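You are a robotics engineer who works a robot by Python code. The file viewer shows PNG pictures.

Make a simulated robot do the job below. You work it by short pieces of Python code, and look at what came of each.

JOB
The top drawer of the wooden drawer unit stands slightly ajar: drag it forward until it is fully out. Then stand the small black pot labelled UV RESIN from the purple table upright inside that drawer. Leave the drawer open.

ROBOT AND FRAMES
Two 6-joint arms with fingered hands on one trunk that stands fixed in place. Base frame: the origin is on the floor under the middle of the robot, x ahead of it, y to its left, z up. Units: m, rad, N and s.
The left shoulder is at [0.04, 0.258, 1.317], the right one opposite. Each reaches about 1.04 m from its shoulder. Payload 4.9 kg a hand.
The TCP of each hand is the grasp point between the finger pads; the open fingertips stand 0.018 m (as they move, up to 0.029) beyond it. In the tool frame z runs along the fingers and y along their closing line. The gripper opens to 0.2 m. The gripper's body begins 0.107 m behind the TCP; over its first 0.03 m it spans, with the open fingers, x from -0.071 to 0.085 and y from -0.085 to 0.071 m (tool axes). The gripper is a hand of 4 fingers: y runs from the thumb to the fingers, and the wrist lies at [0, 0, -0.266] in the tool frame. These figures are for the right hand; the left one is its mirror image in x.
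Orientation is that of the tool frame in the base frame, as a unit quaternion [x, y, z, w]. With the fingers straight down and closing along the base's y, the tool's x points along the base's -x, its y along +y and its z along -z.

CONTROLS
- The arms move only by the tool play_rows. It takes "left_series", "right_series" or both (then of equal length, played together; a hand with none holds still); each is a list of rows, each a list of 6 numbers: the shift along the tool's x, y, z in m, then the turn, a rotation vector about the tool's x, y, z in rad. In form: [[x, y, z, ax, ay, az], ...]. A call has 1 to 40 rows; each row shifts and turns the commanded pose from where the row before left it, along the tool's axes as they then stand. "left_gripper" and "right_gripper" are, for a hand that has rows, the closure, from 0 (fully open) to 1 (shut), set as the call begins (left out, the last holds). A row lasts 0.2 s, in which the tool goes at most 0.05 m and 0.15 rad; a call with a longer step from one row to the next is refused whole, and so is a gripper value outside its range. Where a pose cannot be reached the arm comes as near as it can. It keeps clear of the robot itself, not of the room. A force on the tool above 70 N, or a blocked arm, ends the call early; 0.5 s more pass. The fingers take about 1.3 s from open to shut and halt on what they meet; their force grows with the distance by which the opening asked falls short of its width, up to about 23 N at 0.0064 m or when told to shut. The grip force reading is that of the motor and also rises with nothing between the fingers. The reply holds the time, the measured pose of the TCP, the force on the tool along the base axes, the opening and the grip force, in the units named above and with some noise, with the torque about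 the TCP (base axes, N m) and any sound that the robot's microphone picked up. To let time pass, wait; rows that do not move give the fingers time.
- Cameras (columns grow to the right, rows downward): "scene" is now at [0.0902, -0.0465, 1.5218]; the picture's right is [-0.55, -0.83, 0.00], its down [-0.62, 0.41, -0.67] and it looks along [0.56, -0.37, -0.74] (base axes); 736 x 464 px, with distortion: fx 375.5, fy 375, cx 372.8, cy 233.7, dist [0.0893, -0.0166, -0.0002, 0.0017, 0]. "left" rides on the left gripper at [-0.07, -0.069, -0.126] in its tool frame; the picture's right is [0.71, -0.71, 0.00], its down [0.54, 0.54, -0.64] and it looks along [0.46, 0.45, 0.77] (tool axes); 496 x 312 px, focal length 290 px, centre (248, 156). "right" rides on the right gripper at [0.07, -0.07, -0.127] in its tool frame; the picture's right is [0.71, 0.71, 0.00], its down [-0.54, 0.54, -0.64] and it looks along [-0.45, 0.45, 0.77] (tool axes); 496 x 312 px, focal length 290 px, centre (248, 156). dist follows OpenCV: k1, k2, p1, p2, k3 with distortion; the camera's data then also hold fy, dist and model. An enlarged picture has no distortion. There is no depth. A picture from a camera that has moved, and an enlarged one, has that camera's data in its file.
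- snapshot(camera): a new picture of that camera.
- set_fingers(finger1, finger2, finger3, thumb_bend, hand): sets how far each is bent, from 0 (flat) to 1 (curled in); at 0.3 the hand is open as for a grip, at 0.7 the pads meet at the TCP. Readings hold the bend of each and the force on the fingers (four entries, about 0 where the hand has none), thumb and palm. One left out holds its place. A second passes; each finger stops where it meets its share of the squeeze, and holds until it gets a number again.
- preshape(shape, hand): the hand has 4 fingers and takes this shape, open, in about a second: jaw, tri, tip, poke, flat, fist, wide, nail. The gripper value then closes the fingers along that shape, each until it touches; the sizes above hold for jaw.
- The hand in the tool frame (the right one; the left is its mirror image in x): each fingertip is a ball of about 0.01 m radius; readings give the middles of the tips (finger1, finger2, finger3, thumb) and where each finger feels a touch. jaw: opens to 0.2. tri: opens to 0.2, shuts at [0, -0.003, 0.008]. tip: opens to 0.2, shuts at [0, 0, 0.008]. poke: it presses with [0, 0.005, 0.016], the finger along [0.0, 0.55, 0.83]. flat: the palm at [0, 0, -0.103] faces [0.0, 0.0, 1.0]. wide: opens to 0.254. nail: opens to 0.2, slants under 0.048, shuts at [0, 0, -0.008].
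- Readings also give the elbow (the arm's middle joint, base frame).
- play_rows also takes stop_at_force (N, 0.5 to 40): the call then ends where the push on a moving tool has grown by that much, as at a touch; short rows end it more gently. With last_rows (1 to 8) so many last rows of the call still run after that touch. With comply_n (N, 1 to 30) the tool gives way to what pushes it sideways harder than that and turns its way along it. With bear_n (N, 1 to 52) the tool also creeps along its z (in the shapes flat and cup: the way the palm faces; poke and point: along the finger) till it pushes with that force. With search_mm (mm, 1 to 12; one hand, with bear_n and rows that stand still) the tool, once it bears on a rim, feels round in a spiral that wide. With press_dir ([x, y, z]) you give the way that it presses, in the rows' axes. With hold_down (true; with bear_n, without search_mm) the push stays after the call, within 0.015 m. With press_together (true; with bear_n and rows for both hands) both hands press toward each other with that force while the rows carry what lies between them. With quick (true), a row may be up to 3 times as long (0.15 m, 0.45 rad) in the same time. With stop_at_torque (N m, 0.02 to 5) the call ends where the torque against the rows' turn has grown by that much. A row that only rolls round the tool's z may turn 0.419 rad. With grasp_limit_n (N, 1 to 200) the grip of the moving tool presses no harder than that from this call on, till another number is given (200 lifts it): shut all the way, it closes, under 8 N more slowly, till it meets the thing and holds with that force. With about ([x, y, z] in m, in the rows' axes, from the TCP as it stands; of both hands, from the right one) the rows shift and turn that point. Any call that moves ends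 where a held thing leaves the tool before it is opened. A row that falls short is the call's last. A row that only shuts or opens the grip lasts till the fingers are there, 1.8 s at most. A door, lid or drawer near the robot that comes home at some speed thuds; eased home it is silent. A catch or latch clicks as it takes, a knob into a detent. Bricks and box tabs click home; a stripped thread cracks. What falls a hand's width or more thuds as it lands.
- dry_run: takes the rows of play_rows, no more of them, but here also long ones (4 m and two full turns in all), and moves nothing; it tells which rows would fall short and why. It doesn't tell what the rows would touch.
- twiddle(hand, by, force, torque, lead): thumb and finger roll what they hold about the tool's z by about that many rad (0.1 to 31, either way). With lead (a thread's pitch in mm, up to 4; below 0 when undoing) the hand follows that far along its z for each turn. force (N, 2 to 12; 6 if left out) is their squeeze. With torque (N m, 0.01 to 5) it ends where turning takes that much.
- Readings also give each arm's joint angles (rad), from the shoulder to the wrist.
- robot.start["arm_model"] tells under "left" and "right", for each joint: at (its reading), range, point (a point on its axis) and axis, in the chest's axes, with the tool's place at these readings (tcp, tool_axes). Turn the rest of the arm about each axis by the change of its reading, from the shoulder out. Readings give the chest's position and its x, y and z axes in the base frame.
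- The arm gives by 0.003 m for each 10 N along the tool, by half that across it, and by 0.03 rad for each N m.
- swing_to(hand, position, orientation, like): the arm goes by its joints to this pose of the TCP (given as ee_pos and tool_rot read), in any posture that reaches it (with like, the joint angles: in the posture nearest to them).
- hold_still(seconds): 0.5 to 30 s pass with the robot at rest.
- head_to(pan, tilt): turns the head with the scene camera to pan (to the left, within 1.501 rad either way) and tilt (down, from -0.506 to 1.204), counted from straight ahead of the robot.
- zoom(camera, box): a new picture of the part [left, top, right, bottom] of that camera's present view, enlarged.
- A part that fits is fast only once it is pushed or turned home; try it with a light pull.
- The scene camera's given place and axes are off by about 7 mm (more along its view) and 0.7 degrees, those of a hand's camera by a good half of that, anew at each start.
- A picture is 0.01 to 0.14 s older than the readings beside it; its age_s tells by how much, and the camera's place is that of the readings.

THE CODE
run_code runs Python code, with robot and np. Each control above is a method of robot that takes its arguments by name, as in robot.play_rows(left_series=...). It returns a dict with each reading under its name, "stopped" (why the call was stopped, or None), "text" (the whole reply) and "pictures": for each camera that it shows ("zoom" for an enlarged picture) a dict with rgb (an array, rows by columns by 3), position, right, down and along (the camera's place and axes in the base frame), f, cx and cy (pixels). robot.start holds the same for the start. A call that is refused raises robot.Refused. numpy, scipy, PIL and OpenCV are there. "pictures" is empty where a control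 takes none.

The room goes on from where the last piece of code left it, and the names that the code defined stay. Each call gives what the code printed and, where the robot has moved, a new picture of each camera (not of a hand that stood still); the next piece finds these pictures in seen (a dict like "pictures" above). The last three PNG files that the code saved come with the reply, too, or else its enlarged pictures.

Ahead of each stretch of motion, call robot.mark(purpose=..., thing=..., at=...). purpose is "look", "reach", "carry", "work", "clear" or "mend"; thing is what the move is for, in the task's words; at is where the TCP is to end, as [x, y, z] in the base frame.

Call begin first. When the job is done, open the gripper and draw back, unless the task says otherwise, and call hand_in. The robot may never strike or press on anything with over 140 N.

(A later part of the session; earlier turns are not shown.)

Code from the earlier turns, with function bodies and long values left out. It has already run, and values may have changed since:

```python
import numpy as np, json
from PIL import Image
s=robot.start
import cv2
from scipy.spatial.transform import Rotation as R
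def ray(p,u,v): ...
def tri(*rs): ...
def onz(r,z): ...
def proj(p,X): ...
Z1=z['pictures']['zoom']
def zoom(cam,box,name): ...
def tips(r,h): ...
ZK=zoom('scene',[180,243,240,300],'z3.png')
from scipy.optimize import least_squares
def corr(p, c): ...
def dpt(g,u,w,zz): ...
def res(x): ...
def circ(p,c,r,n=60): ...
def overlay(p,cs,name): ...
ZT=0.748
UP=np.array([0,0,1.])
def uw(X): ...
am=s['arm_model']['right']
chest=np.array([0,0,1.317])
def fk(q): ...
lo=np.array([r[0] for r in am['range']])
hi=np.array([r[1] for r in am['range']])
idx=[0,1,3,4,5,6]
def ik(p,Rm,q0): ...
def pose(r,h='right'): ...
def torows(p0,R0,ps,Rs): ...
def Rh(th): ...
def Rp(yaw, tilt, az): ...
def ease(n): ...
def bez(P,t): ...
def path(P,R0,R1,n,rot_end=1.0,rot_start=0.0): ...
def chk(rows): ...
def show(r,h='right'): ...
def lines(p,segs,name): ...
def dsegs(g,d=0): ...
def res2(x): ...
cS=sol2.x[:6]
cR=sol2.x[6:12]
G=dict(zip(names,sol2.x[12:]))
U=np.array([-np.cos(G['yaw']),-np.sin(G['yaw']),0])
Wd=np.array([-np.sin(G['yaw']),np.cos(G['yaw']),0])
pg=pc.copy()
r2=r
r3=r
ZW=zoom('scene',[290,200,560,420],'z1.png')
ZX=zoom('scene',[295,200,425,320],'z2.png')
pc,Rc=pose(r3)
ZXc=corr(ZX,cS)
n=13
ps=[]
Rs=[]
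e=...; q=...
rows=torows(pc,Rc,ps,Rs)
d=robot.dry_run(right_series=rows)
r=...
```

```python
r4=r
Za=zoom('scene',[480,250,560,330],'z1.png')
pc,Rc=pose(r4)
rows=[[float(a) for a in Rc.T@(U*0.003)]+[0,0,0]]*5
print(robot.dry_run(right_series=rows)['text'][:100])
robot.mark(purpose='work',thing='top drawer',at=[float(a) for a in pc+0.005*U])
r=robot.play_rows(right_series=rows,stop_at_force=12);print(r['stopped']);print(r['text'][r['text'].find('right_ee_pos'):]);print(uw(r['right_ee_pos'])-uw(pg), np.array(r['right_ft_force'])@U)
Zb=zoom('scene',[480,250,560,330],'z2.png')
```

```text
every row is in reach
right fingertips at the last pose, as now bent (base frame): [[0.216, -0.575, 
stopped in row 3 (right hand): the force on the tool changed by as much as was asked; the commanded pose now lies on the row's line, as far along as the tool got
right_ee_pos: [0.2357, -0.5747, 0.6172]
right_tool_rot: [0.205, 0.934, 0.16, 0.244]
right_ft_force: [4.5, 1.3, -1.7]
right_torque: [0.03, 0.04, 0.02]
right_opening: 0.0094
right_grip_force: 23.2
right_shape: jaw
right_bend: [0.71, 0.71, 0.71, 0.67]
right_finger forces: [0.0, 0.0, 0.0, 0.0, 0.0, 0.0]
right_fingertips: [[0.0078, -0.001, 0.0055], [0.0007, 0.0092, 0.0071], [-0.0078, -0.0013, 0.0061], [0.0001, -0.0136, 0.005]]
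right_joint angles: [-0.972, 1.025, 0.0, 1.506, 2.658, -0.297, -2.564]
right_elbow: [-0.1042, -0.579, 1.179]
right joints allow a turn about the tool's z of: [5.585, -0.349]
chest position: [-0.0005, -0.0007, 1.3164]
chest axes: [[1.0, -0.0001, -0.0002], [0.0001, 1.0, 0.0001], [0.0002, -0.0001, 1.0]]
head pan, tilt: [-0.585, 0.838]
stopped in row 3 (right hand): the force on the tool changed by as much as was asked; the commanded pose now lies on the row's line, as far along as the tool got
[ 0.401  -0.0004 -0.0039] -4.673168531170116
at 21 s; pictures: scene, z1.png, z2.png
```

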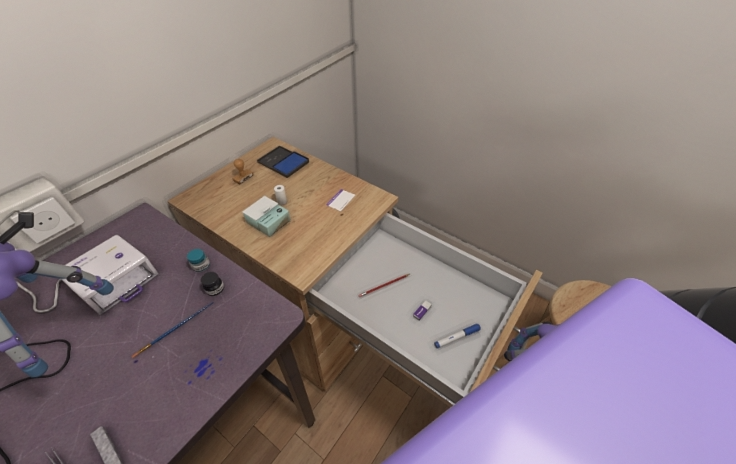

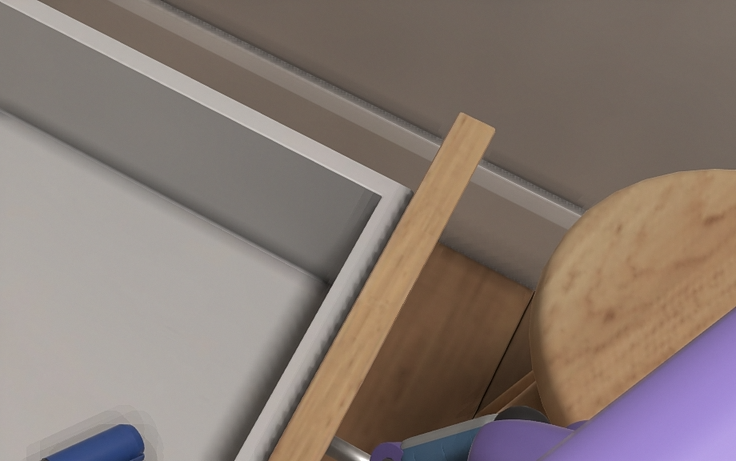

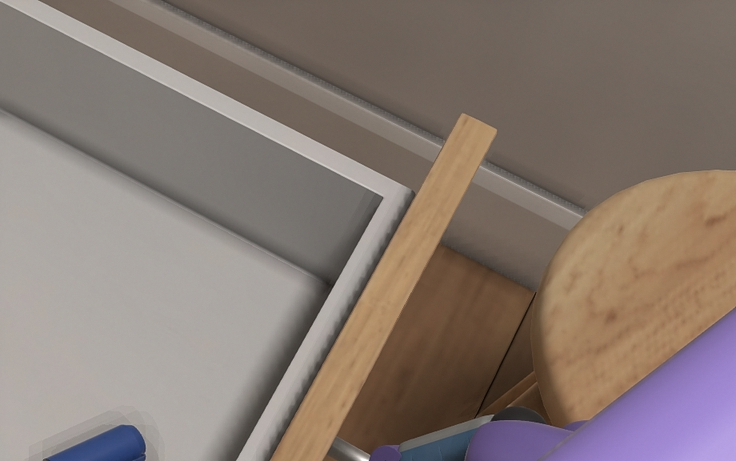

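```python
r5=r
print('drawer front corner',uw(onz(ray(corr(Zb,cS),497,130),G['zt'])))
pc,Rc=pose(r5);zc=Rc[:,2]
ZKc=corr(ZK,cS);POT=onz(ray(ZKc,364,283),ZT+0.04);POT[2]=ZT;print(POT)
RP=Rp(43,7,5)
grasp=POT+UP*0.031-0.008*RP[:,2]
prep=grasp+UP*0.075
print(ik(grasp,RP,s['right_joint angles']),ik(grasp-UP*0.016,RP,s['right_joint angles']))
# release: out along the fingers, curving up
a_end=pc-0.03*zc+UP*0.035+0.002*U
psA,RsA=path([pc,pc-0.022*zc,pc-0.034*zc,a_end],Rc,R.from_rotvec(Wd*np.radians(3)).as_matrix()@Rc,5)
psA=[pc]+psA;RsA=[Rc]+RsA
psB,RsB=path([a_end,a_end+UP*0.2-0.03*U,prep+np.array([-0.16,-0.15,0.07]),prep],RsA[-1],RP,26,0.85)
q=r5['right_joint angles']
tp=np.array([[0.05,0,0.008],[0,0.05,0.008],[-0.05,0,0.008],[0,-0.05,0.008]])
for p_,R_ in zip(psA+psB,RsA+RsB):
    qn,e=ik(p_,R_,q);T=np.array([uw(p_+R_@t) for t in tp]);print(p_,qn,round(e,4),round(np.abs(qn-q).max(),2),'tips min u %.3f min z %.3f'%(T[:,0].min(),T[:,2].min()));q=qn
rowsA=torows(pc,Rc,psA,RsA);rowsB=torows(psA[-1],RsA[-1],psB,RsB);chk(rowsA);chk(rowsB)
print(robot.dry_run(right_series=rowsA+rowsB)['text'])
```

```text
drawer front corner [ 0.4034 -0.2153  0.6952]
[ 0.7378 -0.0214  0.748 ]
(array([ 0.8452, -0.3339,  0.    ,  0.6329,  0.2592, -1.6617,  0.0213]), np.float64(1.1654025846944454e-10)) (array([ 0.8635, -0.3273,  0.    ,  0.5622,  0.2372, -1.5932,  0.0037]), np.float64(2.9387057452716437e-09))
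[ 0.2357 -0.5747  0.6172] [-0.9695  1.0255  0.      1.5048  2.6476 -0.2969 -2.5542] 0.0 0.01 tips min u 0.404 min z 0.591
[ 0.2322 -0.576   0.6227] [-1.0049  1.0604  0.      1.5242  2.7537 -0.2772 -2.6373] 0.0 0.11 tips min u 0.408 min z 0.596
[ 0.2248 -0.5789  0.6365] [-1.0549  1.1222  0.      1.5523  2.8623 -0.2496 -2.7036] 0.0082 0.11 tips min u 0.416 min z 0.610
[ 0.2195 -0.5808  0.6546] [-1.0857  1.179   0.      1.5755  2.8623 -0.2247 -2.6646] 0.0235 0.06 tips min u 0.421 min z 0.629
[ 0.2182 -0.5813  0.6704] [-1.1067  1.2258  0.      1.5945  2.8623 -0.2031 -2.6321] 0.0361 0.05 tips min u 0.422 min z 0.645
[ 0.2182 -0.5814  0.6771] [-1.1143  1.2448  0.      1.6019  2.8623 -0.1945 -2.6187] 0.0414 0.02 tips min u 0.422 min z 0.652
[ 0.2187 -0.5811  0.6807] [-1.1178  1.2547  0.      1.6068  2.8623 -0.1881 -2.6103] 0.0441 0.01 tips min u 0.422 min z 0.655
[ 0.2207 -0.58    0.691 ] [-1.1271  1.2828  0.      1.6215  2.8623 -0.1684 -2.587 ] 0.0519 0.03 tips min u 0.419 min z 0.666
[ 0.2249 -0.5767  0.707 ] [-1.1401  1.3259  0.      1.6478  2.8623 -0.1323 -2.5536] 0.0636 0.04 tips min u 0.414 min z 0.682
[ 0.2326 -0.5698  0.7272] [-1.1519  1.3776  0.      1.6874  2.8623 -0.0763 -2.5178] 0.0775 0.06 tips min u 0.404 min z 0.703
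[ 0.2445 -0.558   0.7494] [-1.1519  1.4222  0.      1.7385  2.8623 -0.0045 -2.4925] 0.0914 0.07 tips min u 0.388 min z 0.725
[ 0.2606 -0.541   0.7719] [-1.1519  1.4728  0.      1.8317  2.8623  0.1468 -2.5008] 0.1027 0.15 tips min u 0.366 min z 0.748
[ 0.2807 -0.5193  0.7931] [-1.1519  1.5368  0.      1.9961  2.8623  0.4438 -2.5751] 0.1078 0.3 tips min u 0.339 min z 0.770
[ 0.3042 -0.4934  0.8126] [-1.1519  1.6581  0.      2.1382  2.8623  0.6863 -2.5655] 0.1052 0.24 tips min u 0.307 min z 0.790
[ 0.3303 -0.4642  0.8299] [-1.1327  1.7781  0.      2.2323  2.8623  0.8199 -2.4961] 0.0986 0.13 tips min u 0.271 min z 0.808
[ 0.3586 -0.4324  0.8449] [-1.1095  1.9226  0.      2.2905  2.8623  0.8753 -2.358 ] 0.091 0.14 tips min u 0.233 min z 0.824
[ 0.3885 -0.3986  0.8577] [-1.0909  2.1236  0.      2.309   2.8623  0.8541 -2.1203] 0.0854 0.24 tips min u 0.192 min z 0.837
[ 0.4195 -0.3635  0.8683] [-1.0653  2.3674  0.      2.2798  2.8623  0.7346 -1.784 ] 0.0817 0.34 tips min u 0.150 min z 0.849
[ 0.4512 -0.3277  0.8767] [-0.9777  2.5656  0.      2.1233  2.8623  0.2497 -1.2798] 0.0718 0.5 tips min u 0.108 min z 0.858
[ 0.4833 -0.2916  0.8831] [-0.901   2.5656  0.      2.091   2.8623  0.073  -1.1409] 0.0667 0.18 tips min u 0.064 min z 0.866
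[ 0.5151 -0.256   0.8876] [-0.8507  2.5656  0.      2.0985  2.8623  0.0322 -1.0827] 0.0843 0.06 tips min u 0.022 min z 0.871
[ 0.5464 -0.2212  0.8901] [-0.8122  2.5656  0.      2.1101  2.8623  0.0201 -1.0443] 0.1156 0.04 tips min u -0.020 min z 0.874
[ 0.5768 -0.1877  0.8909] [-0.7821  2.5656  0.      2.121   2.8623  0.0196 -1.0163] 0.1516 0.03 tips min u -0.061 min z 0.876
[ 0.6057 -0.1562  0.8901] [-0.7816  2.5656  0.      2.1025  1.4729  0.0547  0.3752] 0.1878 1.39 tips min u -0.099 min z 0.876
[ 0.6329 -0.127   0.8879] [-0.7879  2.5656  0.      2.0829  1.3358  0.1097  0.5005] 0.222 0.14 tips min u -0.135 min z 0.874
[ 0.6579 -0.1006  0.8845] [-0.7962  2.5656  0.      2.0655  1.3132  0.1587  0.5103] 0.2533 0.05 tips min u -0.167 min z 0.871
[ 0.6802 -0.0774  0.8801] [-0.8057  2.5656  0.      2.0505  1.3199  0.2009  0.4892] 0.2813 0.04 tips min u -0.196 min z 0.867
[ 0.6995 -0.0579  0.8752] [-0.8158  2.5656  0.      2.0379  1.3377  0.2367  0.4549] 0.305 0.04 tips min u -0.221 min z 0.862
[ 0.7152 -0.0423  0.8703] [-0.8252  2.5656  0.      2.0277  1.3563  0.2654  0.42  ] 0.3243 0.03 tips min u -0.241 min z 0.858
[ 0.7269 -0.0309  0.866 ] [-0.8331  2.5656  0.      2.0198  1.3676  0.2864  0.3965] 0.3387 0.02 tips min u -0.256 min z 0.853
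[ 0.7343 -0.0239  0.863 ] [-0.8384  2.5656  0.      2.0146  1.3737  0.2992  0.3828] 0.3477 0.01 tips min u -0.266 min z 0.850
[ 0.7368 -0.0215  0.8619] [-0.8403  2.5656  0.      2.0127  1.3754  0.3037  0.3783] 0.3508 0.0 tips min u -0.269 min z 0.849
rows 6 max step 0.0189 0.0155
rows 26 max step 0.0486 0.0384
right hand would fall short: row 3, 4, 5, 6, 8, 9, 10, 11, 12, 13, 14, 15, 17, 18, 19, 20, 21, 22, 23, 24, 25, 26, 27, 28, 29, 30, 31 (row 3: joint 4 at its end (1 is at the shoulder); short by 0.012 m and 0.0 rad; no clear posture reaches the last pose from here; it does with the tool turned by [0.262, -0.017, 0.035] rad about the base axes)
right fingertips at the last pose, as now bent (base frame): [[0.731, -0.016, 0.854], [0.743, -0.014, 0.854], [0.742, -0.028, 0.855], [0.728, -0.03, 0.854]]
at 21 s; pictures: scene
```

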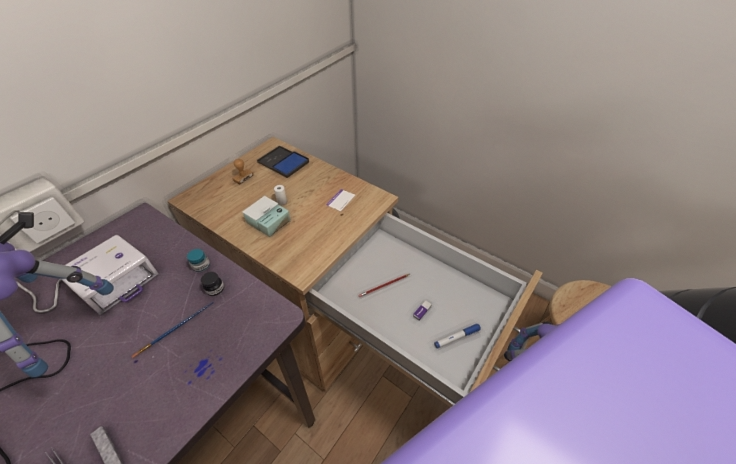

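```python
def Rt(dth,yaw): return R.from_rotvec(UP*np.radians(yaw)).as_matrix()@R.from_rotvec(Wd*np.radians(dth)).as_matrix()@Rc
for du,dz in ((0.006,0.01),(0.012,0.021),(0.014,0.04),(0.014,0.08),(0.01,0.12),(-0.02,0.16),(-0.08,0.2)):
    print(du,dz)
    for yaw in (0,10):
        out=[];q=r5['right_joint angles']
        for dth in (3,6,9,12,16,20,26,33):
            q,e=ik(pc+U*du+UP*dz,Rt(dth,yaw),q);out.append('%d:%s(%.2f %.2f %.2f)'%(dth,'' if e<1e-3 else 'X',q[0],q[4],q[5]))
        print('   yaw',yaw,' '.join(out))
```

```text
0.006 0.01
   yaw 0 3:(-1.04 2.67 -0.22) 6:(-1.05 2.33 -0.19) 9:(-1.05 1.95 -0.20) 12:(-1.04 1.65 -0.24) 16:(-1.02 1.43 -0.33) 20:(-0.98 1.34 -0.46) 26:(-0.90 1.29 -0.68) 33:(-0.78 1.27 -0.96)
   yaw 10 3:(-1.00 2.58 -0.39) 6:(-1.01 2.39 -0.35) 9:(-1.01 2.17 -0.33) 12:(-1.01 1.93 -0.34) 16:(-0.99 1.67 -0.40) 20:(-0.96 1.49 -0.50) 26:(-0.89 1.35 -0.70) 33:(-0.78 1.28 -0.97)
0.012 0.021
   yaw 0 3:X(-1.09 2.86 -0.21) 6:(-1.13 2.86 -0.14) 9:(-1.15 2.47 -0.10) 12:(-1.15 1.83 -0.11) 16:(-1.13 1.41 -0.20) 20:(-1.10 1.31 -0.32) 26:(-1.00 1.29 -0.56) 33:(-0.86 1.29 -0.88)
   yaw 10 3:(-1.08 2.84 -0.35) 6:(-1.10 2.70 -0.29) 9:(-1.11 2.48 -0.25) 12:(-1.11 2.18 -0.23) 16:(-1.10 1.78 -0.27) 20:(-1.07 1.53 -0.36) 26:(-0.99 1.37 -0.58) 33:(-0.86 1.30 -0.89)
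0.014 0.04
   yaw 0 3:X(-1.10 2.86 -0.19) 6:X(-1.14 2.86 -0.13) 9:X(-1.15 2.61 -0.11) 12:X(-1.15 1.93 -0.11) 16:X(-1.15 1.43 -0.18) 20:X(-1.15 1.28 -0.26) 26:X(-1.15 1.24 -0.38) 33:X(-1.15 1.30 -0.51)
   yaw 10 3:X(-1.09 2.86 -0.35) 6:X(-1.14 2.86 -0.28) 9:X(-1.15 2.73 -0.24) 12:X(-1.15 2.40 -0.21) 16:X(-1.15 1.92 -0.22) 20:X(-1.15 1.58 -0.27) 26:X(-1.15 1.36 -0.38) 33:X(-1.15 1.31 -0.51)
0.014 0.08
   yaw 0 3:X(-1.12 2.86 -0.18) 6:X(-1.15 2.86 -0.14) 9:X(-1.15 2.75 -0.14) 12:X(-1.15 2.09 -0.13) 16:X(-1.15 1.50 -0.19) 20:X(-1.15 1.32 -0.28) 26:X(-1.15 1.29 -0.42) 33:X(-1.08 1.38 -0.65)
   yaw 10 3:X(-1.10 2.86 -0.37) 6:X(-1.14 2.86 -0.30) 9:X(-1.15 2.85 -0.30) 12:X(-1.15 2.55 -0.25) 16:X(-1.15 2.07 -0.24) 20:X(-1.15 1.68 -0.29) 26:X(-1.14 1.43 -0.42) 33:X(-1.08 1.39 -0.65)
0.01 0.12
   yaw 0 3:X(-1.12 2.86 -0.19) 6:X(-1.15 2.86 -0.15) 9:X(-1.15 2.86 -0.18) 12:X(-1.15 2.26 -0.15) 16:X(-1.15 1.55 -0.20) 20:X(-1.15 1.34 -0.31) 26:X(-1.06 1.39 -0.59) 33:X(-0.99 1.46 -0.82)
   yaw 10 3:X(-1.09 2.86 -0.43) 6:X(-1.13 2.86 -0.37) 9:X(-1.15 2.86 -0.34) 12:X(-1.15 2.72 -0.32) 16:X(-1.15 2.25 -0.28) 20:X(-1.13 1.78 -0.35) 26:X(-1.05 1.52 -0.59) 33:X(-0.99 1.47 -0.82)
-0.02 0.16
   yaw 0 3:X(-1.10 2.86 -0.16) 6:X(-1.13 2.86 -0.12) 9:X(-1.15 2.86 -0.12) 12:X(-1.15 1.90 -0.11) 16:X(-1.04 1.45 -0.41) 20:X(-0.97 1.45 -0.62) 26:X(-0.90 1.50 -0.84) 33:X(-0.85 1.57 -1.03)
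   yaw 10 3:X(-1.05 2.86 -0.47) 6:X(-1.09 2.86 -0.42) 9:X(-1.12 2.86 -0.39) 12:X(-1.11 2.65 -0.37) 16:X(-1.02 1.99 -0.47) 20:X(-0.95 1.72 -0.63) 26:X(-0.89 1.60 -0.84) 33:X(-0.85 1.57 -1.03)
-0.08 0.2
   yaw 0 3:X(-1.05 2.86 -0.09) 6:X(-0.99 1.66 -0.22) 9:X(-0.90 1.49 -0.45) 12:X(-0.84 1.49 -0.62) 16:X(-0.79 1.52 -0.78) 20:X(-0.75 1.56 -0.91) 26:X(-0.71 1.61 -1.06) 33:X(-0.67 1.67 -1.21)
   yaw 10 3:X(-0.99 2.86 -0.48) 6:X(-0.95 2.57 -0.48) 9:X(-0.88 2.16 -0.55) 12:X(-0.83 1.93 -0.66) 16:X(-0.78 1.77 -0.79) 20:X(-0.74 1.71 -0.91) 26:X(-0.70 1.67 -1.07) 33:X(-0.67 1.68 -1.21)
at 21 s; pictures: none, as the robot has not moved
```

```python
def wik(pw,q0):
    def f(x):
        q=np.array(q0,float);q[[0,1,3]]=x;return fk(q)[2][5]-pw
    r_=least_squares(f,np.clip(np.array(q0)[[0,1,3]],lo[[0,1,3]]+0.021,hi[[0,1,3]]-0.021),bounds=(lo[[0,1,3]]+0.02,hi[[0,1,3]]-0.02));return r_.x,np.linalg.norm(r_.fun)
print('wrist now',fk(r5['right_joint angles'])[2][5])
for zz in (0.86,0.88,0.90,0.93,0.96,0.99,1.02):
    out=[]
    for yy in (-0.45,-0.5,-0.55,-0.6,-0.65,-0.7,-0.75,-0.8):
        a,b=0.0,0.45
        for _ in range(8):
            m=(a+b)/2
            if wik(np.array([m,yy,zz]),[-0.8,1.0,0,1.5,2,-0.3,-2])[1]<3e-4: b=m
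            else: a=m
        out.append('%.2f:%.3f'%(yy,b))
    print(zz,out)
```

```text
wrist now [ 0.0959 -0.6271  0.8374]
0.86 ['-0.45:0.049', '-0.50:0.065', '-0.55:0.079', '-0.60:0.083', '-0.65:0.076', '-0.70:0.049', '-0.75:0.002', '-0.80:0.002']
0.88 ['-0.45:0.077', '-0.50:0.098', '-0.55:0.116', '-0.60:0.125', '-0.65:0.123', '-0.70:0.104', '-0.75:0.060', '-0.80:0.002']
0.9 ['-0.45:0.104', '-0.50:0.130', '-0.55:0.153', '-0.60:0.167', '-0.65:0.167', '-0.70:0.151', '-0.75:0.116', '-0.80:0.049']
0.93 ['-0.45:0.144', '-0.50:0.183', '-0.55:0.213', '-0.60:0.229', '-0.65:0.230', '-0.70:0.218', '-0.75:0.190', '-0.80:0.139']
0.96 ['-0.45:0.193', '-0.50:0.241', '-0.55:0.269', '-0.60:0.281', '-0.65:0.283', '-0.70:0.272', '-0.75:0.250', '-0.80:0.207']
0.99 ['-0.45:0.250', '-0.50:0.287', '-0.55:0.309', '-0.60:0.320', '-0.65:0.322', '-0.70:0.313', '-0.75:0.294', '-0.80:0.262']
1.02 ['-0.45:0.290', '-0.50:0.323', '-0.55:0.343', '-0.60:0.352', '-0.65:0.353', '-0.70:0.346', '-0.75:0.329', '-0.80:0.301']
at 21 s; pictures: none, as the robot has not moved
```

```python
# finger joint places from the hand camera (opening 0.047)
cam={'position':np.array([0.07,-0.07,-0.127]),'right':np.array([0.7071,0.7071,0]),'down':np.array([-0.5417,0.5417,-0.6428]),'along':np.array([-0.4545,0.4545,0.766]),'f':290.4,'cx':248,'cy':156}
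for uv in ((288,178),(306,207),(334,274)):
    o,d_=ray(cam,*uv);print('finger2',o+d_*(-o[0]/d_[0]))
for uv in ((290,100),(320,92),(398,105)):
    o,d_=ray(cam,*uv);print('finger1',o+d_*(-o[1]/d_[1]))
AX=np.array(am['axis']);PT=np.array(am['point'])
def fkv(Q):
    n=len(Q);Rm=np.tile(np.eye(3),(n,1,1));t=np.zeros((n,3))
    for j,i in enumerate(idx):
        a=AX[i]/np.linalg.norm(AX[i]);K=np.array([[0,-a[2],a[1]],[a[2],0,-a[0]],[-a[1],a[0],0]]);th=(Q[:,j]-am['at'][i])[:,None,None]
        A=np.eye(3)+np.sin(th)*K+(1-np.cos(th))*(K@K)
        t=t+np.einsum('nij,nj->ni',Rm,PT[i]-A@PT[i]);Rm=Rm@A
    return Rm@np.array(am['tcp'])+t+chest,Rm@np.array(am['tool_axes']).T
Bm=np.array([U,Wd,UP]);O=dpt(G,0,0,0)
def sdbox(X,l,h):
    l=np.array(l);h=np.array(h);d=np.abs(X-(l+h)/2)-(h-l)/2
    return np.linalg.norm(np.maximum(d,0),axis=-1)+np.minimum(d.max(-1),0)
DD=0.403
print(uw(POT),uw([0.5415,-0.1616,0.748]),uw([1.1453,0.0432,0.748]),uw([0.905,-0.2226,0.76]))
```

```text
finger2 [ 0.      0.0342 -0.0009]
finger2 [ 0.      0.0484 -0.0151]
finger2 [ 0.     0.063 -0.051]
finger1 [0.0317 0.     0.0107]
finger1 [ 0.0481  0.     -0.0025]
finger1 [ 0.0706  0.     -0.0421]
[-0.223  0.347  0.748] [0.0094 0.2825 0.748 ] [-0.628   0.2683  0.748 ] [-0.3113  0.1008  0.76  ]
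at 21 s; pictures: none, as the robot has not moved
```

```python
from scipy.sparse import lil_matrix
def spheres(rt):
    S=[]
    for dx,dy in ((1,0),(0,1),(-1,0),(0,-1)):
        for rr,zz,rad in ((rt+0.001,0.008,0.012),(rt+0.015,-0.01,0.014),(0.5*rt+0.043,-0.03,0.014),(0.4*rt+0.055,-0.048,0.016),(0.055,-0.085,0.016)):
            S.append([dx*rr,dy*rr,zz,rad])
    S+=[[0,0,-0.14,0.075],[0.075,-0.075,-0.135,0.03],[0,0,-0.25,0.07]]
    return np.array(S)
SP=spheres(0.03)
def clear(P,Rm,S=None):
    S=SP if S is None else S
    X=P[:,None,:]+np.einsum('nij,kj->nki',Rm,S[:,:3]);Y=(X-O)@Bm.T
    front=sdbox(Y,[DD-0.017,-0.218,0.554],[DD,0.218,0.695])
    box=sdbox(Y,[-0.1,-0.2,0.56],[DD,0.2,0.675])
    bar=np.sqrt((Y[...,0]-DD-G['hu'])**2+(Y[...,2]-G['hz'])**2+np.maximum(np.abs(Y[...,1])-0.084,0)**2)-0.006
    posts=np.sqrt((np.abs(Y[...,1])-0.064)**2+(Y[...,2]-G['hz'])**2+np.maximum(Y[...,0]-DD-G['hu'],0)**2+np.maximum(DD-Y[...,0],0)**2)-0.005
    table=sdbox(Y,[-0.63,0.265,0],[0.03,1.2,0.75]);unit=sdbox(Y,[-0.62,-0.22,0],[-0.06,0.22,0.72])
    pots=sdbox(Y,[-0.34,0.29,0.7],[-0.195,0.375,0.79])
    return np.stack([np.minimum(front,box),np.minimum(bar,posts),np.minimum(np.minimum(table,unit),pots)],-1)-S[None,:,3,None]
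qs=np.array(ik(pc,Rc,r5['right_joint angles'])[0])[idx];qe=ik(prep,RP,s['right_joint angles'])[0][idx];print(qs,qe)
print('start clearances',clear(pc[None],Rc[None])[0].min(0))
N=30
def unpack(x): return np.vstack([qs,x.reshape(N-1,6),qe])
k=np.arange(N+1)
mf=np.interp(k,[0,2,5,9,N],[0.0,0.003,0.012,0.025,0.04]);mb=np.interp(k,[0,3,7,N],[0.002,0.003,0.015,0.03]);mt=np.full(N+1,0.055)
def cost(x):
    Q=unpack(x);P,Rm=fkv(Q);c=clear(P,Rm)
    pen=np.maximum(np.stack([mf,mb,mt],-1)[:,None,:]-c,0)
    Qp=np.vstack([Q[:1],Q,Q[-1:]]);Pp=np.vstack([P[:1],P,P[-1:]]);Zp=np.vstack([Rm[:1],Rm,Rm[-1:]]).reshape(-1,9)
    wj=np.array([1,1,1,0.5,0.7,0.5])
    acc=np.c_[np.diff(Qp,2,axis=0)*wj*3,np.diff(Pp,2,axis=0)*25,np.diff(Zp,2,axis=0)*2]
    vel=np.c_[np.diff(Qp[1:],axis=0)*wj*0.6,np.diff(Pp[1:],axis=0)*6,np.diff(Zp[1:],axis=0)*0.8]
    return np.c_[pen.reshape(N+1,-1)*40,acc,vel].ravel()
m=len(cost(np.tile(qs,N-1)))//(N+1);spn=lil_matrix(((N+1)*m,(N-1)*6))
for i in range(N+1):
    for j in (i-1,i,i+1):
        if 1<=j<=N-1: spn[i*m:(i+1)*m,(j-1)*6:j*6]=1
lb=np.tile(lo[idx]+0.04,N-1);ub=np.tile(hi[idx]-0.06,N-1)
best=[]
for nm,via in (('fwd',[(6,0.02,0,0.025,Rt(20,0)),(12,0.03,0,0.11,Rt(52,0))]),
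               ('left',[(6,0.02,0,0.025,Rt(20,0)),(12,0.03,0.02,0.11,R.from_rotvec(-U*np.radians(-25)).as_matrix()@Rt(35,0))]),
               ('right',[(6,0.02,0,0.025,Rt(20,0)),(12,0.03,-0.02,0.11,R.from_rotvec(-U*np.radians(25)).as_matrix()@Rt(40,0))])):
    ks=[0];Qs=[qs];q=r5['right_joint angles']
    for kk,du,dw,dz,Rv in via:
        q,e=ik(pc+U*du+Wd*dw+UP*dz,Rv,q);ks.append(kk);Qs.append(q[idx])
    ks.append(N);Qs.append(qe);Qs=np.array(Qs)
    x0_=np.clip(np.array([np.interp(k[1:-1],ks,Qs[:,j]) for j in range(6)]).T.ravel(),lb+1e-4,ub-1e-4)
    so=least_squares(cost,x0_,bounds=(lb,ub),jac_sparsity=spn,max_nfev=150);best.append((so.cost,nm,so.x));print(nm,so.cost)
best.sort(key=lambda a:a[0]);Q=unpack(best[0][2]);P,Rm=fkv(Q);c=clear(P,Rm).min(1)
for i in range(N+1): print(i,uw(P[i]),Bm@Rm[i][:,2],np.round(Q[i],2),c[i])
```

```text
[-0.9695  1.0255  1.5048  2.6476 -0.2969 -2.5542] [ 0.8273 -0.3613  0.846   0.3615 -1.9266  0.1103]
start clearances [0.0001 0.0068 0.4364]
fwd 1.161098279633206
left 1.1610991156418369
right 1.1611051998088886
0 [ 0.4381 -0.001   0.6172] [-0.5582  0.0084 -0.8296] [-0.97  1.03  1.5   2.65 -0.3  -2.55] [0.0001 0.0068 0.4364]
1 [0.4418 0.0001 0.6223] [-0.5485  0.0638 -0.8337] [-0.98  1.06  1.49  2.67 -0.37 -2.51] [0.0026 0.0034 0.4411]
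2 [0.4477 0.0023 0.632 ] [-0.5262  0.154  -0.8363] [-0.99  1.12  1.46  2.71 -0.5  -2.43] [0.0064 0.0027 0.4476]
3 [0.4543 0.0055 0.6456] [-0.4895  0.2612 -0.8319] [-1.    1.18  1.43  2.75 -0.65 -2.34] [0.0105 0.0073 0.4533]
4 [0.4601 0.0098 0.6627] [-0.4401  0.371  -0.8177] [-1.    1.23  1.4   2.78 -0.82 -2.23] [0.0128 0.0172 0.4577]
5 [0.4634 0.0151 0.6821] [-0.3829  0.473  -0.7935] [-0.99  1.28  1.37  2.8  -0.99 -2.12] [0.0146 0.0307 0.4592]
6 [0.4623 0.0216 0.7024] [-0.3248  0.5604 -0.7619] [-0.95  1.31  1.36  2.8  -1.15 -2.  ] [0.0143 0.0454 0.456 ]
7 [0.4544 0.0293 0.7219] [-0.2739  0.629  -0.7275] [-0.9   1.32  1.35  2.79 -1.28 -1.88] [0.0167 0.0591 0.4461]
8 [0.4386 0.0383 0.7388] [-0.2335  0.6773 -0.6976] [-0.83  1.31  1.36  2.76 -1.4  -1.74] [0.021  0.0717 0.4288]
9 [0.4165 0.0484 0.7524] [-0.2027  0.7085 -0.676 ] [-0.75  1.28  1.39  2.71 -1.49 -1.6 ] [0.0287 0.085  0.4056]
10 [0.3895 0.0597 0.7636] [-0.1796  0.7267 -0.663 ] [-0.65  1.23  1.42  2.65 -1.57 -1.44] [0.0297 0.0978 0.3775]
11 [0.3586 0.0719 0.773 ] [-0.1632  0.7346 -0.6586] [-0.55  1.18  1.45  2.57 -1.64 -1.28] [0.0395 0.11   0.3456]
12 [0.3248 0.0849 0.781 ] [-0.1522  0.734  -0.6619] [-0.44  1.11  1.48  2.49 -1.7  -1.12] [0.0572 0.1254 0.3106]
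13 [0.2889 0.0986 0.7881] [-0.1462  0.7259 -0.6721] [-0.33  1.03  1.51  2.41 -1.77 -0.96] [0.0751 0.1479 0.2738]
14 [0.2513 0.1129 0.7944] [-0.1444  0.7112 -0.688 ] [-0.23  0.94  1.54  2.32 -1.84 -0.81] [0.082  0.1733 0.236 ]
15 [0.2127 0.1277 0.8004] [-0.1464  0.6904 -0.7085] [-0.13  0.84  1.56  2.23 -1.92 -0.66] [0.0885 0.2015 0.198 ]
16 [0.1734 0.143  0.8061] [-0.1514  0.6638 -0.7324] [-0.04  0.74  1.58  2.14 -1.99 -0.52] [0.0948 0.2336 0.1612]
17 [0.1338 0.1586 0.8117] [-0.1584  0.632  -0.7586] [ 0.04  0.63  1.59  2.04 -2.06 -0.39] [0.1011 0.2684 0.1275]
18 [0.0945 0.1746 0.8173] [-0.1662  0.5953 -0.7861] [ 0.13  0.52  1.59  1.93 -2.14 -0.28] [0.1075 0.3039 0.1005]
19 [0.0556 0.1908 0.8231] [-0.173   0.554  -0.8144] [ 0.2   0.41  1.57  1.82 -2.2  -0.18] [0.1141 0.3376 0.0861]
20 [0.0177 0.2073 0.8291] [-0.1769  0.5083 -0.8428] [ 0.28  0.29  1.55  1.69 -2.26 -0.1 ] [0.121  0.3739 0.0754]
21 [-0.0189  0.224   0.8354] [-0.1763  0.4584 -0.8711] [ 0.35  0.19  1.51  1.55 -2.3  -0.04] [0.1288 0.4123 0.0723]
22 [-0.0537  0.2408  0.8419] [-0.1702  0.4044 -0.8986] [ 0.42  0.08  1.46  1.4  -2.32 -0.  ] [0.1388 0.452  0.0698]
23 [-0.0863  0.2577  0.8486] [-0.1591  0.3462 -0.9246] [ 0.49 -0.01  1.4   1.24 -2.31  0.02] [0.1504 0.492  0.0715]
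24 [-0.1163  0.2744  0.855 ] [-0.1449  0.2842 -0.9477] [ 0.55 -0.1   1.32  1.08 -2.29  0.04] [0.1632 0.5293 0.0718]
25 [-0.1434  0.2907  0.8607] [-0.1305  0.2195 -0.9668] [ 0.62 -0.17  1.24  0.91 -2.24  0.05] [0.1768 0.562  0.0607]
26 [-0.1673  0.3063  0.8651] [-0.1187  0.1542 -0.9809] [ 0.68 -0.23  1.14  0.76 -2.18  0.06] [0.1921 0.5913 0.0545]
27 [-0.1877  0.3205  0.8673] [-0.1117  0.0918 -0.9895] [ 0.73 -0.28  1.05  0.62 -2.11  0.08] [0.2065 0.6161 0.0564]
28 [-0.204   0.3327  0.8675] [-0.1101  0.0361 -0.9933] [ 0.78 -0.32  0.96  0.5  -2.04  0.09] [0.2185 0.6357 0.0565]
29 [-0.2157  0.342   0.8658] [-0.113  -0.0074 -0.9936] [ 0.81 -0.35  0.89  0.42 -1.97  0.1 ] [0.2265 0.649  0.0531]
30 [-0.222   0.3473  0.8619] [-0.1177 -0.0315 -0.9925] [ 0.83 -0.36  0.85  0.36 -1.93  0.11] [0.2291 0.6549 0.049 ]
at 21 s; pictures: none, as the robot has not moved
```

```python
from scipy.interpolate import CubicSpline
cs=CubicSpline(k,Q);kk=np.linspace(0,N,1201);Pf,Rf=fkv(cs(kk))
dl=np.linalg.norm(np.diff(Pf,axis=0),axis=1);da=np.linalg.norm(R.from_matrix(np.einsum('nji,njk->nik',Rf[:-1],Rf[1:])).as_rotvec(),axis=1)
Lc=np.r_[0,np.cumsum(np.sqrt(dl**2+(0.3*da)**2))]
def seg(k0,k1,n):
    a,b=np.interp([k0,k1],kk,Lc);P_,R_=fkv(cs(np.interp(a+(b-a)*ease(n),Lc,kk)));return list(P_),list(R_)
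psA,RsA=seg(0,10,12);psB,RsB=seg(10,N,23)
rowsA=[[0.0]*6]+torows(pc,Rc,psA,RsA);rowsB=torows(psA[-1],RsA[-1],psB,RsB);chk(rowsA);chk(rowsB)
print('clearance B with wider fingers',clear(np.array(psB),np.array(RsB),spheres(0.048)).min((0,1)))
d=robot.dry_run(right_series=rowsA+rowsB);print(d['text'])
if 'would fall short' not in d['text']:
    robot.mark(purpose='clear',thing='top drawer handle',at=[float(a) for a in psA[-1]])
    r=robot.play_rows(right_series=rowsA,right_gripper=0.8);show(r);print(psA[-1])
    if r['stopped'] is None and np.linalg.norm(np.array(r['right_ee_pos'])-psA[-1])<0.006:
        robot.mark(purpose='reach',thing='UV RESIN pot',at=[float(a) for a in prep])
        r=robot.play_rows(right_series=rowsB,right_gripper=0.63);show(r);print(prep)
```

```text
rows 13 max step 0.028 0.1224
rows 23 max step 0.0463 0.0796
clearance B with wider fingers [0.019  0.0868 0.0496]
right hand would fall short: row 33, 34, 35, 36 (row 33: the arm would meet the robot's body; short by 0.015 m and 0.052 rad; no clear posture reaches the last pose from here; it does with the tool turned by [0.262, -0.017, 0.035] rad about the base axes)
right fingertips at the last pose, as now bent (base frame): [[0.731, -0.016, 0.854], [0.743, -0.015, 0.855], [0.741, -0.028, 0.855], [0.727, -0.03, 0.855]]
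at 21 s; pictures: scene
```

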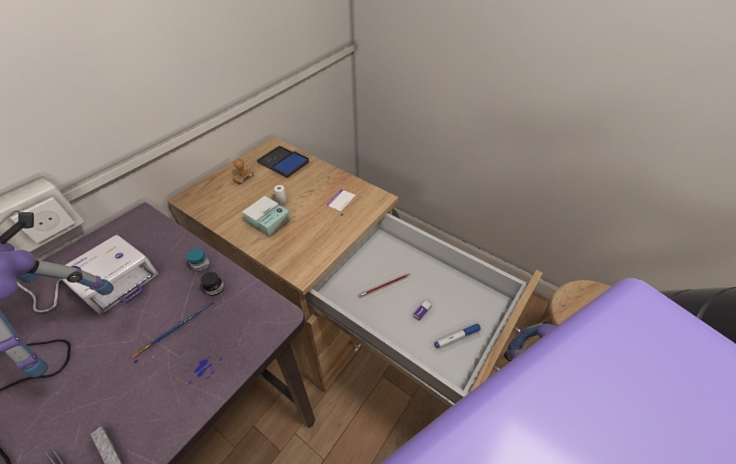

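```python
baseP=psA[1::2]+psB[1:14:3];baseR=RsA[1::2]+RsB[1:14:3]
def test(targets):
    d=robot.dry_run(right_series=torows(pc,Rc,baseP+[t[0] for t in targets],baseR+[t[1] for t in targets]));return d['text'].split('\n')[0][:170]
print(len(baseP))
for tilt,az in ((7,19),(7,60),(10,60),(12,60),(12,75),(15,60),(15,75),(18,60),(18,75),(20,45),(22,60)):
    Rn=Rp(43,tilt,az);g_=POT+UP*0.031-0.008*Rn[:,2]
    print(tilt,az,ik(g_+UP*0.06,Rn,s['right_joint angles'])[0][[0,1,3]],ik(g_,Rn,s['right_joint angles'])[0][[0,1,3]],test([(g_+UP*0.06,Rn),(g_,Rn)]))
for qq in ([0.5,-0.36,0,1.0,0.36,-1.6,0.11],[0.3,-0.36,0,0.9,0.36,-1.2,0.11],[0.83,-0.36,0,1.4,0.36,-2.2,0.11],[1.2,-0.36,0,0.8,0.36,-2.2,0.11]):
    a,b,_=fk(qq);print(qq,a,test([(a,b)]))
```

```text
11
7 19 [ 0.8231 -0.3448  0.8213] [ 0.8416 -0.3232  0.6433] right hand would fall short: row 12, 13 (row 12: the arm would meet the robot's body; short by 0.06 m and 0.157 rad; no clear posture reaches the last pose from here)
7 60 [ 0.8719 -0.3076  0.7507] [ 0.9057 -0.2885  0.5441] every row is in reach
10 60 [ 0.8252 -0.298   0.8293] [ 0.8425 -0.2793  0.6521] every row is in reach
12 60 [ 0.7972 -0.291   0.8752] [ 0.8078 -0.2726  0.7097] every row is in reach
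12 75 [ 0.8528 -0.2716  0.7854] [ 0.8796 -0.2545  0.5906] every row is in reach
15 60 [ 0.7587 -0.2796  0.9361] [ 0.7624 -0.2615  0.7823] every row is in reach
15 75 [ 0.8241 -0.2557  0.8315] [ 0.843  -0.2395  0.6504] every row is in reach
18 60 [ 0.7234 -0.2672  0.9893] [ 0.7226 -0.2494  0.8428] every row is in reach
18 75 [ 0.7982 -0.2391  0.8705] [ 0.8122 -0.2236  0.6979] every row is in reach
20 45 [ 0.6415 -0.2982  1.1068] [ 0.6319 -0.277   0.9752] right hand would fall short: row 12, 13 (row 12: the arm would meet the robot's body; short by 0.041 m and 0.07 rad; no clear posture reaches the last pose from here; it 
22 60 [ 0.6802 -0.2493  1.05  ] [ 0.6759 -0.232   0.909 ] every row is in reach
[0.5, -0.36, 0, 1.0, 0.36, -1.6, 0.11] [0.663  0.0185 0.7233] right hand would fall short: row 12 (row 12: the arm would meet the robot's body; short by 0.112 m and 0.227 rad; no clear posture reaches the last pose from here; it doe
[0.3, -0.36, 0, 0.9, 0.36, -1.2, 0.11] [0.5698 0.0688 0.5922] right hand would fall short: row 12 (row 12: the arm would meet the robot's body; short by 0.2 m and 0.384 rad; no clear posture reaches the last pose from here)
[0.83, -0.36, 0, 1.4, 0.36, -2.2, 0.11] [ 0.7723 -0.1106  1.0927] right hand would fall short: row 12 (row 12: the arm would meet the robot's body; short by 0.065 m and 0.157 rad; no clear posture reaches the last pose from here; it doe
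[1.2, -0.36, 0, 0.8, 0.36, -2.2, 0.11] [ 0.8144 -0.0718  1.1155] every row is in reach
at 21 s; pictures: scene
```

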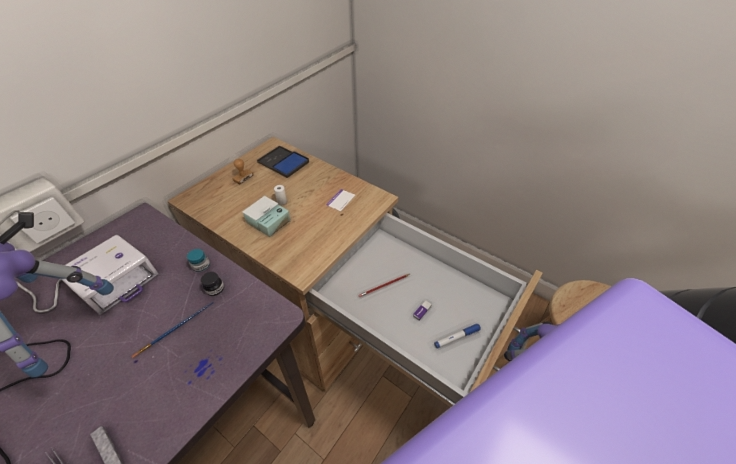

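```python
RP=Rp(37,8,66)
grasp=POT+UP*0.031-0.008*RP[:,2]
prep=grasp+UP*0.06-0.01*RP[:,2]+np.array([-0.008,-0.012,0])
print(test([(prep,RP),(grasp,RP),(grasp-UP*0.015,RP),(grasp+UP*0.08+np.array([0,0.005,0]),RP)]))
qe=ik(prep,RP,s['right_joint angles'])[0][idx];print(qe)
mt=np.interp(k,[0,N-5,N],[0.055,0.055,0.035])
so=least_squares(cost,best[0][2],bounds=(lb,ub),jac_sparsity=spn,max_nfev=150);Q=unpack(so.x);print(so.cost)
cs=CubicSpline(k,Q);Pf,Rf=fkv(cs(kk))
dl=np.linalg.norm(np.diff(Pf,axis=0),axis=1);da=np.linalg.norm(R.from_matrix(np.einsum('nji,njk->nik',Rf[:-1],Rf[1:])).as_rotvec(),axis=1)
Lc=np.r_[0,np.cumsum(np.sqrt(dl**2+(0.3*da)**2))]
psA,RsA=seg(0,10,12);psB,RsB=seg(10,N,23)
rowsA=[[0.0]*6]+torows(pc,Rc,psA,RsA);rowsB=torows(psA[-1],RsA[-1],psB,RsB);chk(rowsA);chk(rowsB)
cA=clear(np.array(psA),np.array(RsA)).min(1);print(cA[:,:2].T)
cB=clear(np.array(psB),np.array(RsB),spheres(0.048)).min((0,1));print('clearance B with wider fingers',cB)
d=robot.dry_run(right_series=rowsA+rowsB);print(d['text'])
if 'would fall short' not in d['text'] and cA.min()>-0.0005 and cB.min()>0.012:
    robot.mark(purpose='clear',thing='top drawer handle',at=[float(a) for a in psA[-1]])
    r=robot.play_rows(right_series=rowsA,right_gripper=0.8);show(r);print(psA[-1])
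    if r['stopped'] is None and np.linalg.norm(np.array(r['right_ee_pos'])-psA[-1])<0.006:
        robot.mark(purpose='reach',thing='UV RESIN pot',at=[float(a) for a in prep])
        r=robot.play_rows(right_series=rowsB,right_gripper=0.63);show(r);print(prep)
```

```text
every row is in reach
[ 0.8196 -0.2923  0.8702  0.5731 -1.9934  0.2122]
1.0496888676049636
rows 13 max step 0.0272 0.1215
rows 23 max step 0.0453 0.0747
[[0.001  0.0035 0.0069 0.0106 0.0128 0.0147 0.0146 0.0172 0.0244 0.0295
  0.029  0.0301]
 [0.0054 0.0028 0.0028 0.0077 0.0174 0.0314 0.0473 0.0627 0.0763 0.0878
  0.0952 0.0981]]
clearance B with wider fingers [0.0206 0.086  0.0436]
every row is in reach
right fingertips at the last pose, as now bent (base frame): [[0.723, -0.029, 0.85], [0.735, -0.029, 0.849], [0.732, -0.042, 0.849], [0.718, -0.043, 0.849]]
time 25.5
stopped None
right_ee_pos [0.2562, -0.5059, 0.7658]
right_tool_rot [0.14, 0.901, 0.398, -0.101]
right_ft_force [0.3, 0.1, 0.3]
right_torque [0.02, -0.01, 0.01]
right_opening 0.04
right_grip_force 0.0
right_finger forces [0.0, 0.0, 0.1, 0.0, 0.0, 0.0]
right_fingertips [[0.0302, 0.0008, 0.0078], [-0.0002, 0.0291, 0.0084], [-0.0304, -0.0001, 0.0073], [0.0004, -0.0298, 0.0082]]
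right_joint angles [-0.698, 1.274, 0.0, 1.419, 2.693, -1.524, -1.459]
[ 0.2582 -0.5053  0.7635]
time 30.6
stopped None
right_ee_pos [0.7296, -0.037, 0.856]
right_tool_rot [0.445, 0.893, 0.068, -0.001]
right_ft_force [0.0, 0.1, -0.9]
right_torque [-0.04, -0.03, 0.03]
right_opening 0.0737
right_grip_force 0.0
right_finger forces [0.1, 0.0, 0.1, 0.0, 0.0, 0.0]
right_fingertips [[0.0467, -0.0004, 0.0085], [-0.0002, 0.0459, 0.0083], [-0.0476, -0.0003, 0.0078], [-0.0005, -0.0473, 0.0082]]
right_joint angles [0.819, -0.293, 0.0, 0.871, 0.565, -1.993, 0.213]
[ 0.7288 -0.0357  0.8568]
at 31 s; pictures: scene, right
```

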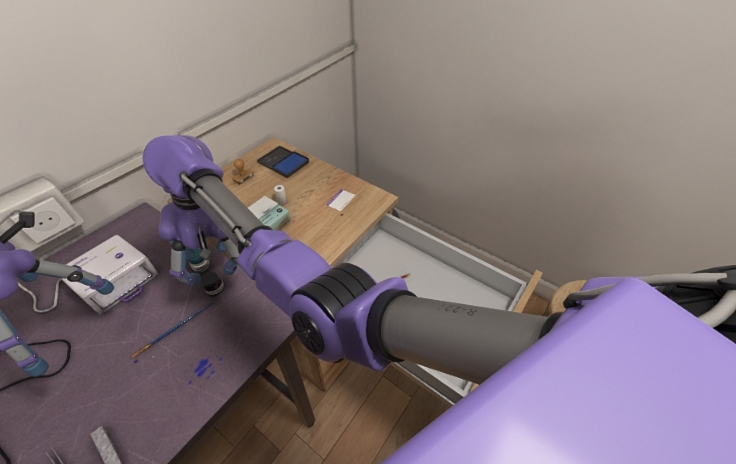

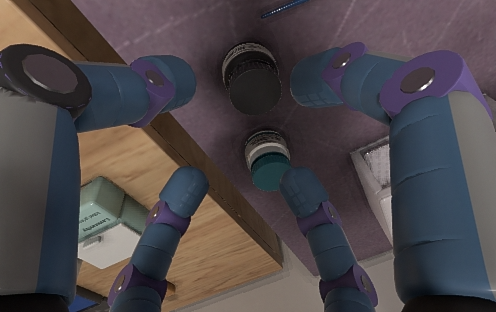

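```python
r6=r
Zp=zoom('right',[190,0,330,125],'z1.png');Zpc=corr(Zp,cR)
overlay(Zpc,[(POT+UP*0.04,0.0195,(255,255,0)),(POT+UP*0.002,0.0225,(0,255,0))],'z2.png')
Zc=zoom('scene',[480,250,560,330],'z3.png')
print('drawer front corner',uw(onz(ray(corr(Zc,cS),497,130),G['zt'])))
```

```text
drawer front corner [ 0.4034 -0.2153  0.6952]
at 31 s; pictures: z1.png, z2.png, z3.png
```

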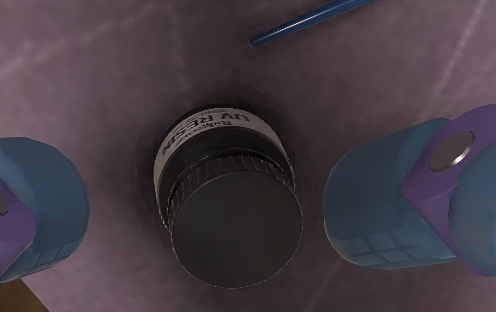

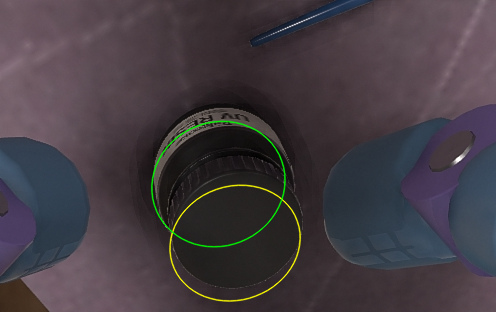

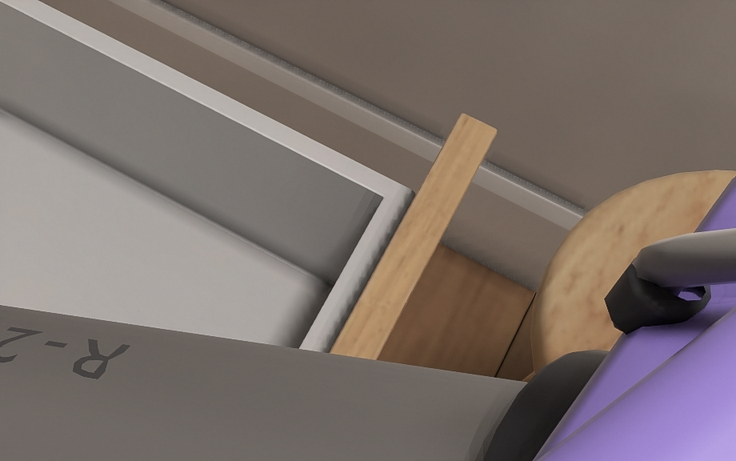

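```python
print(tri(ray(ZKc,364,283),ray(Zpc,237,229)))
print('brush end',tri(ray(corr(Z1,cS),382,396),ray(Zpc,252,43)))
for zz in (0.788,0.790,0.792,0.794,0.796): print(zz,onz(ray(Zpc,237,229),zz),onz(ray(ZKc,364,283),zz))
def fit(zt):
    pts=[(172,235),(303,225),(237,288),(240,171)]
    L=[(153,185),(222,104),(170,130),(275,131),(293,172)]
    return pts
c_=onz(ray(Zpc,237,229),0.792)
overlay(Zpc,[(c_,0.0195,(255,255,0)),([c_[0],c_[1],0.782],0.0198,(255,0,255)),([c_[0],c_[1],0.751],0.0235,(0,255,0)),([c_[0],c_[1],0.769],0.0235,(255,0,0))],'z1.png')
c2=onz(ray(ZKc,364,283),0.792)
overlay(ZKc,[(c2,0.0195,(255,255,0)),([c2[0],c2[1],0.782],0.0198,(255,0,255)),([c2[0],c2[1],0.751],0.0235,(0,255,0)),([c2[0],c2[1],0.769],0.0235,(255,0,0))],'z2.png')
```

```text
(array([ 0.7211, -0.0219,  0.8069]), [0.0002, 0.0002])
brush end (array([ 0.693 , -0.0056,  0.7544]), [0.0005, 0.0005])
0.788 [ 0.7323 -0.0202  0.788 ] [ 0.7378 -0.0214  0.788 ]
0.79 [ 0.7311 -0.0204  0.79  ] [ 0.736  -0.0215  0.79  ]
0.792 [ 0.7299 -0.0205  0.792 ] [ 0.7342 -0.0216  0.792 ]
0.794 [ 0.7287 -0.0207  0.794 ] [ 0.7325 -0.0216  0.794 ]
0.796 [ 0.7275 -0.0209  0.796 ] [ 0.7307 -0.0217  0.796 ]
at 31 s; pictures: z1.png, z2.png
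```

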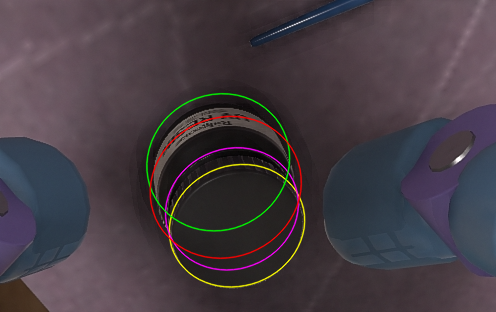

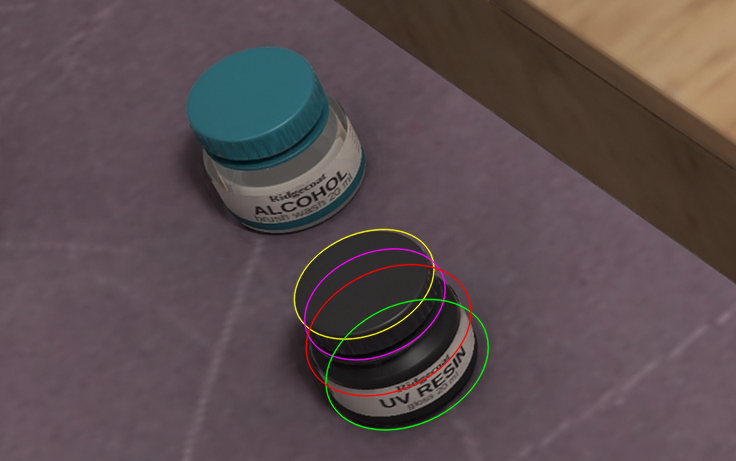

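```python
def enh(p,name,sc=1,g=0.5):
    im=(255*np.clip(p['rgb']/140.0,0,1)**g).astype(np.uint8)
    if sc!=1: im=cv2.resize(im,None,fx=sc,fy=sc,interpolation=cv2.INTER_CUBIC)
    Image.fromarray(im).save(name);return im
Zq=robot.zoom(camera='right',box=[212,36,292,120])['pictures']['zoom'];enh(Zq,'z1.png',2,0.7)
Kc=dict(ZKc);Kc['rgb']=ZK['rgb'][210:450,270:510];Kc['cx']=ZKc['cx']-270;Kc['cy']=ZKc['cy']-210;enh(Kc,'z2.png',3,0.7)
```

```text
at 31 s; pictures: z1.png, z2.png
```

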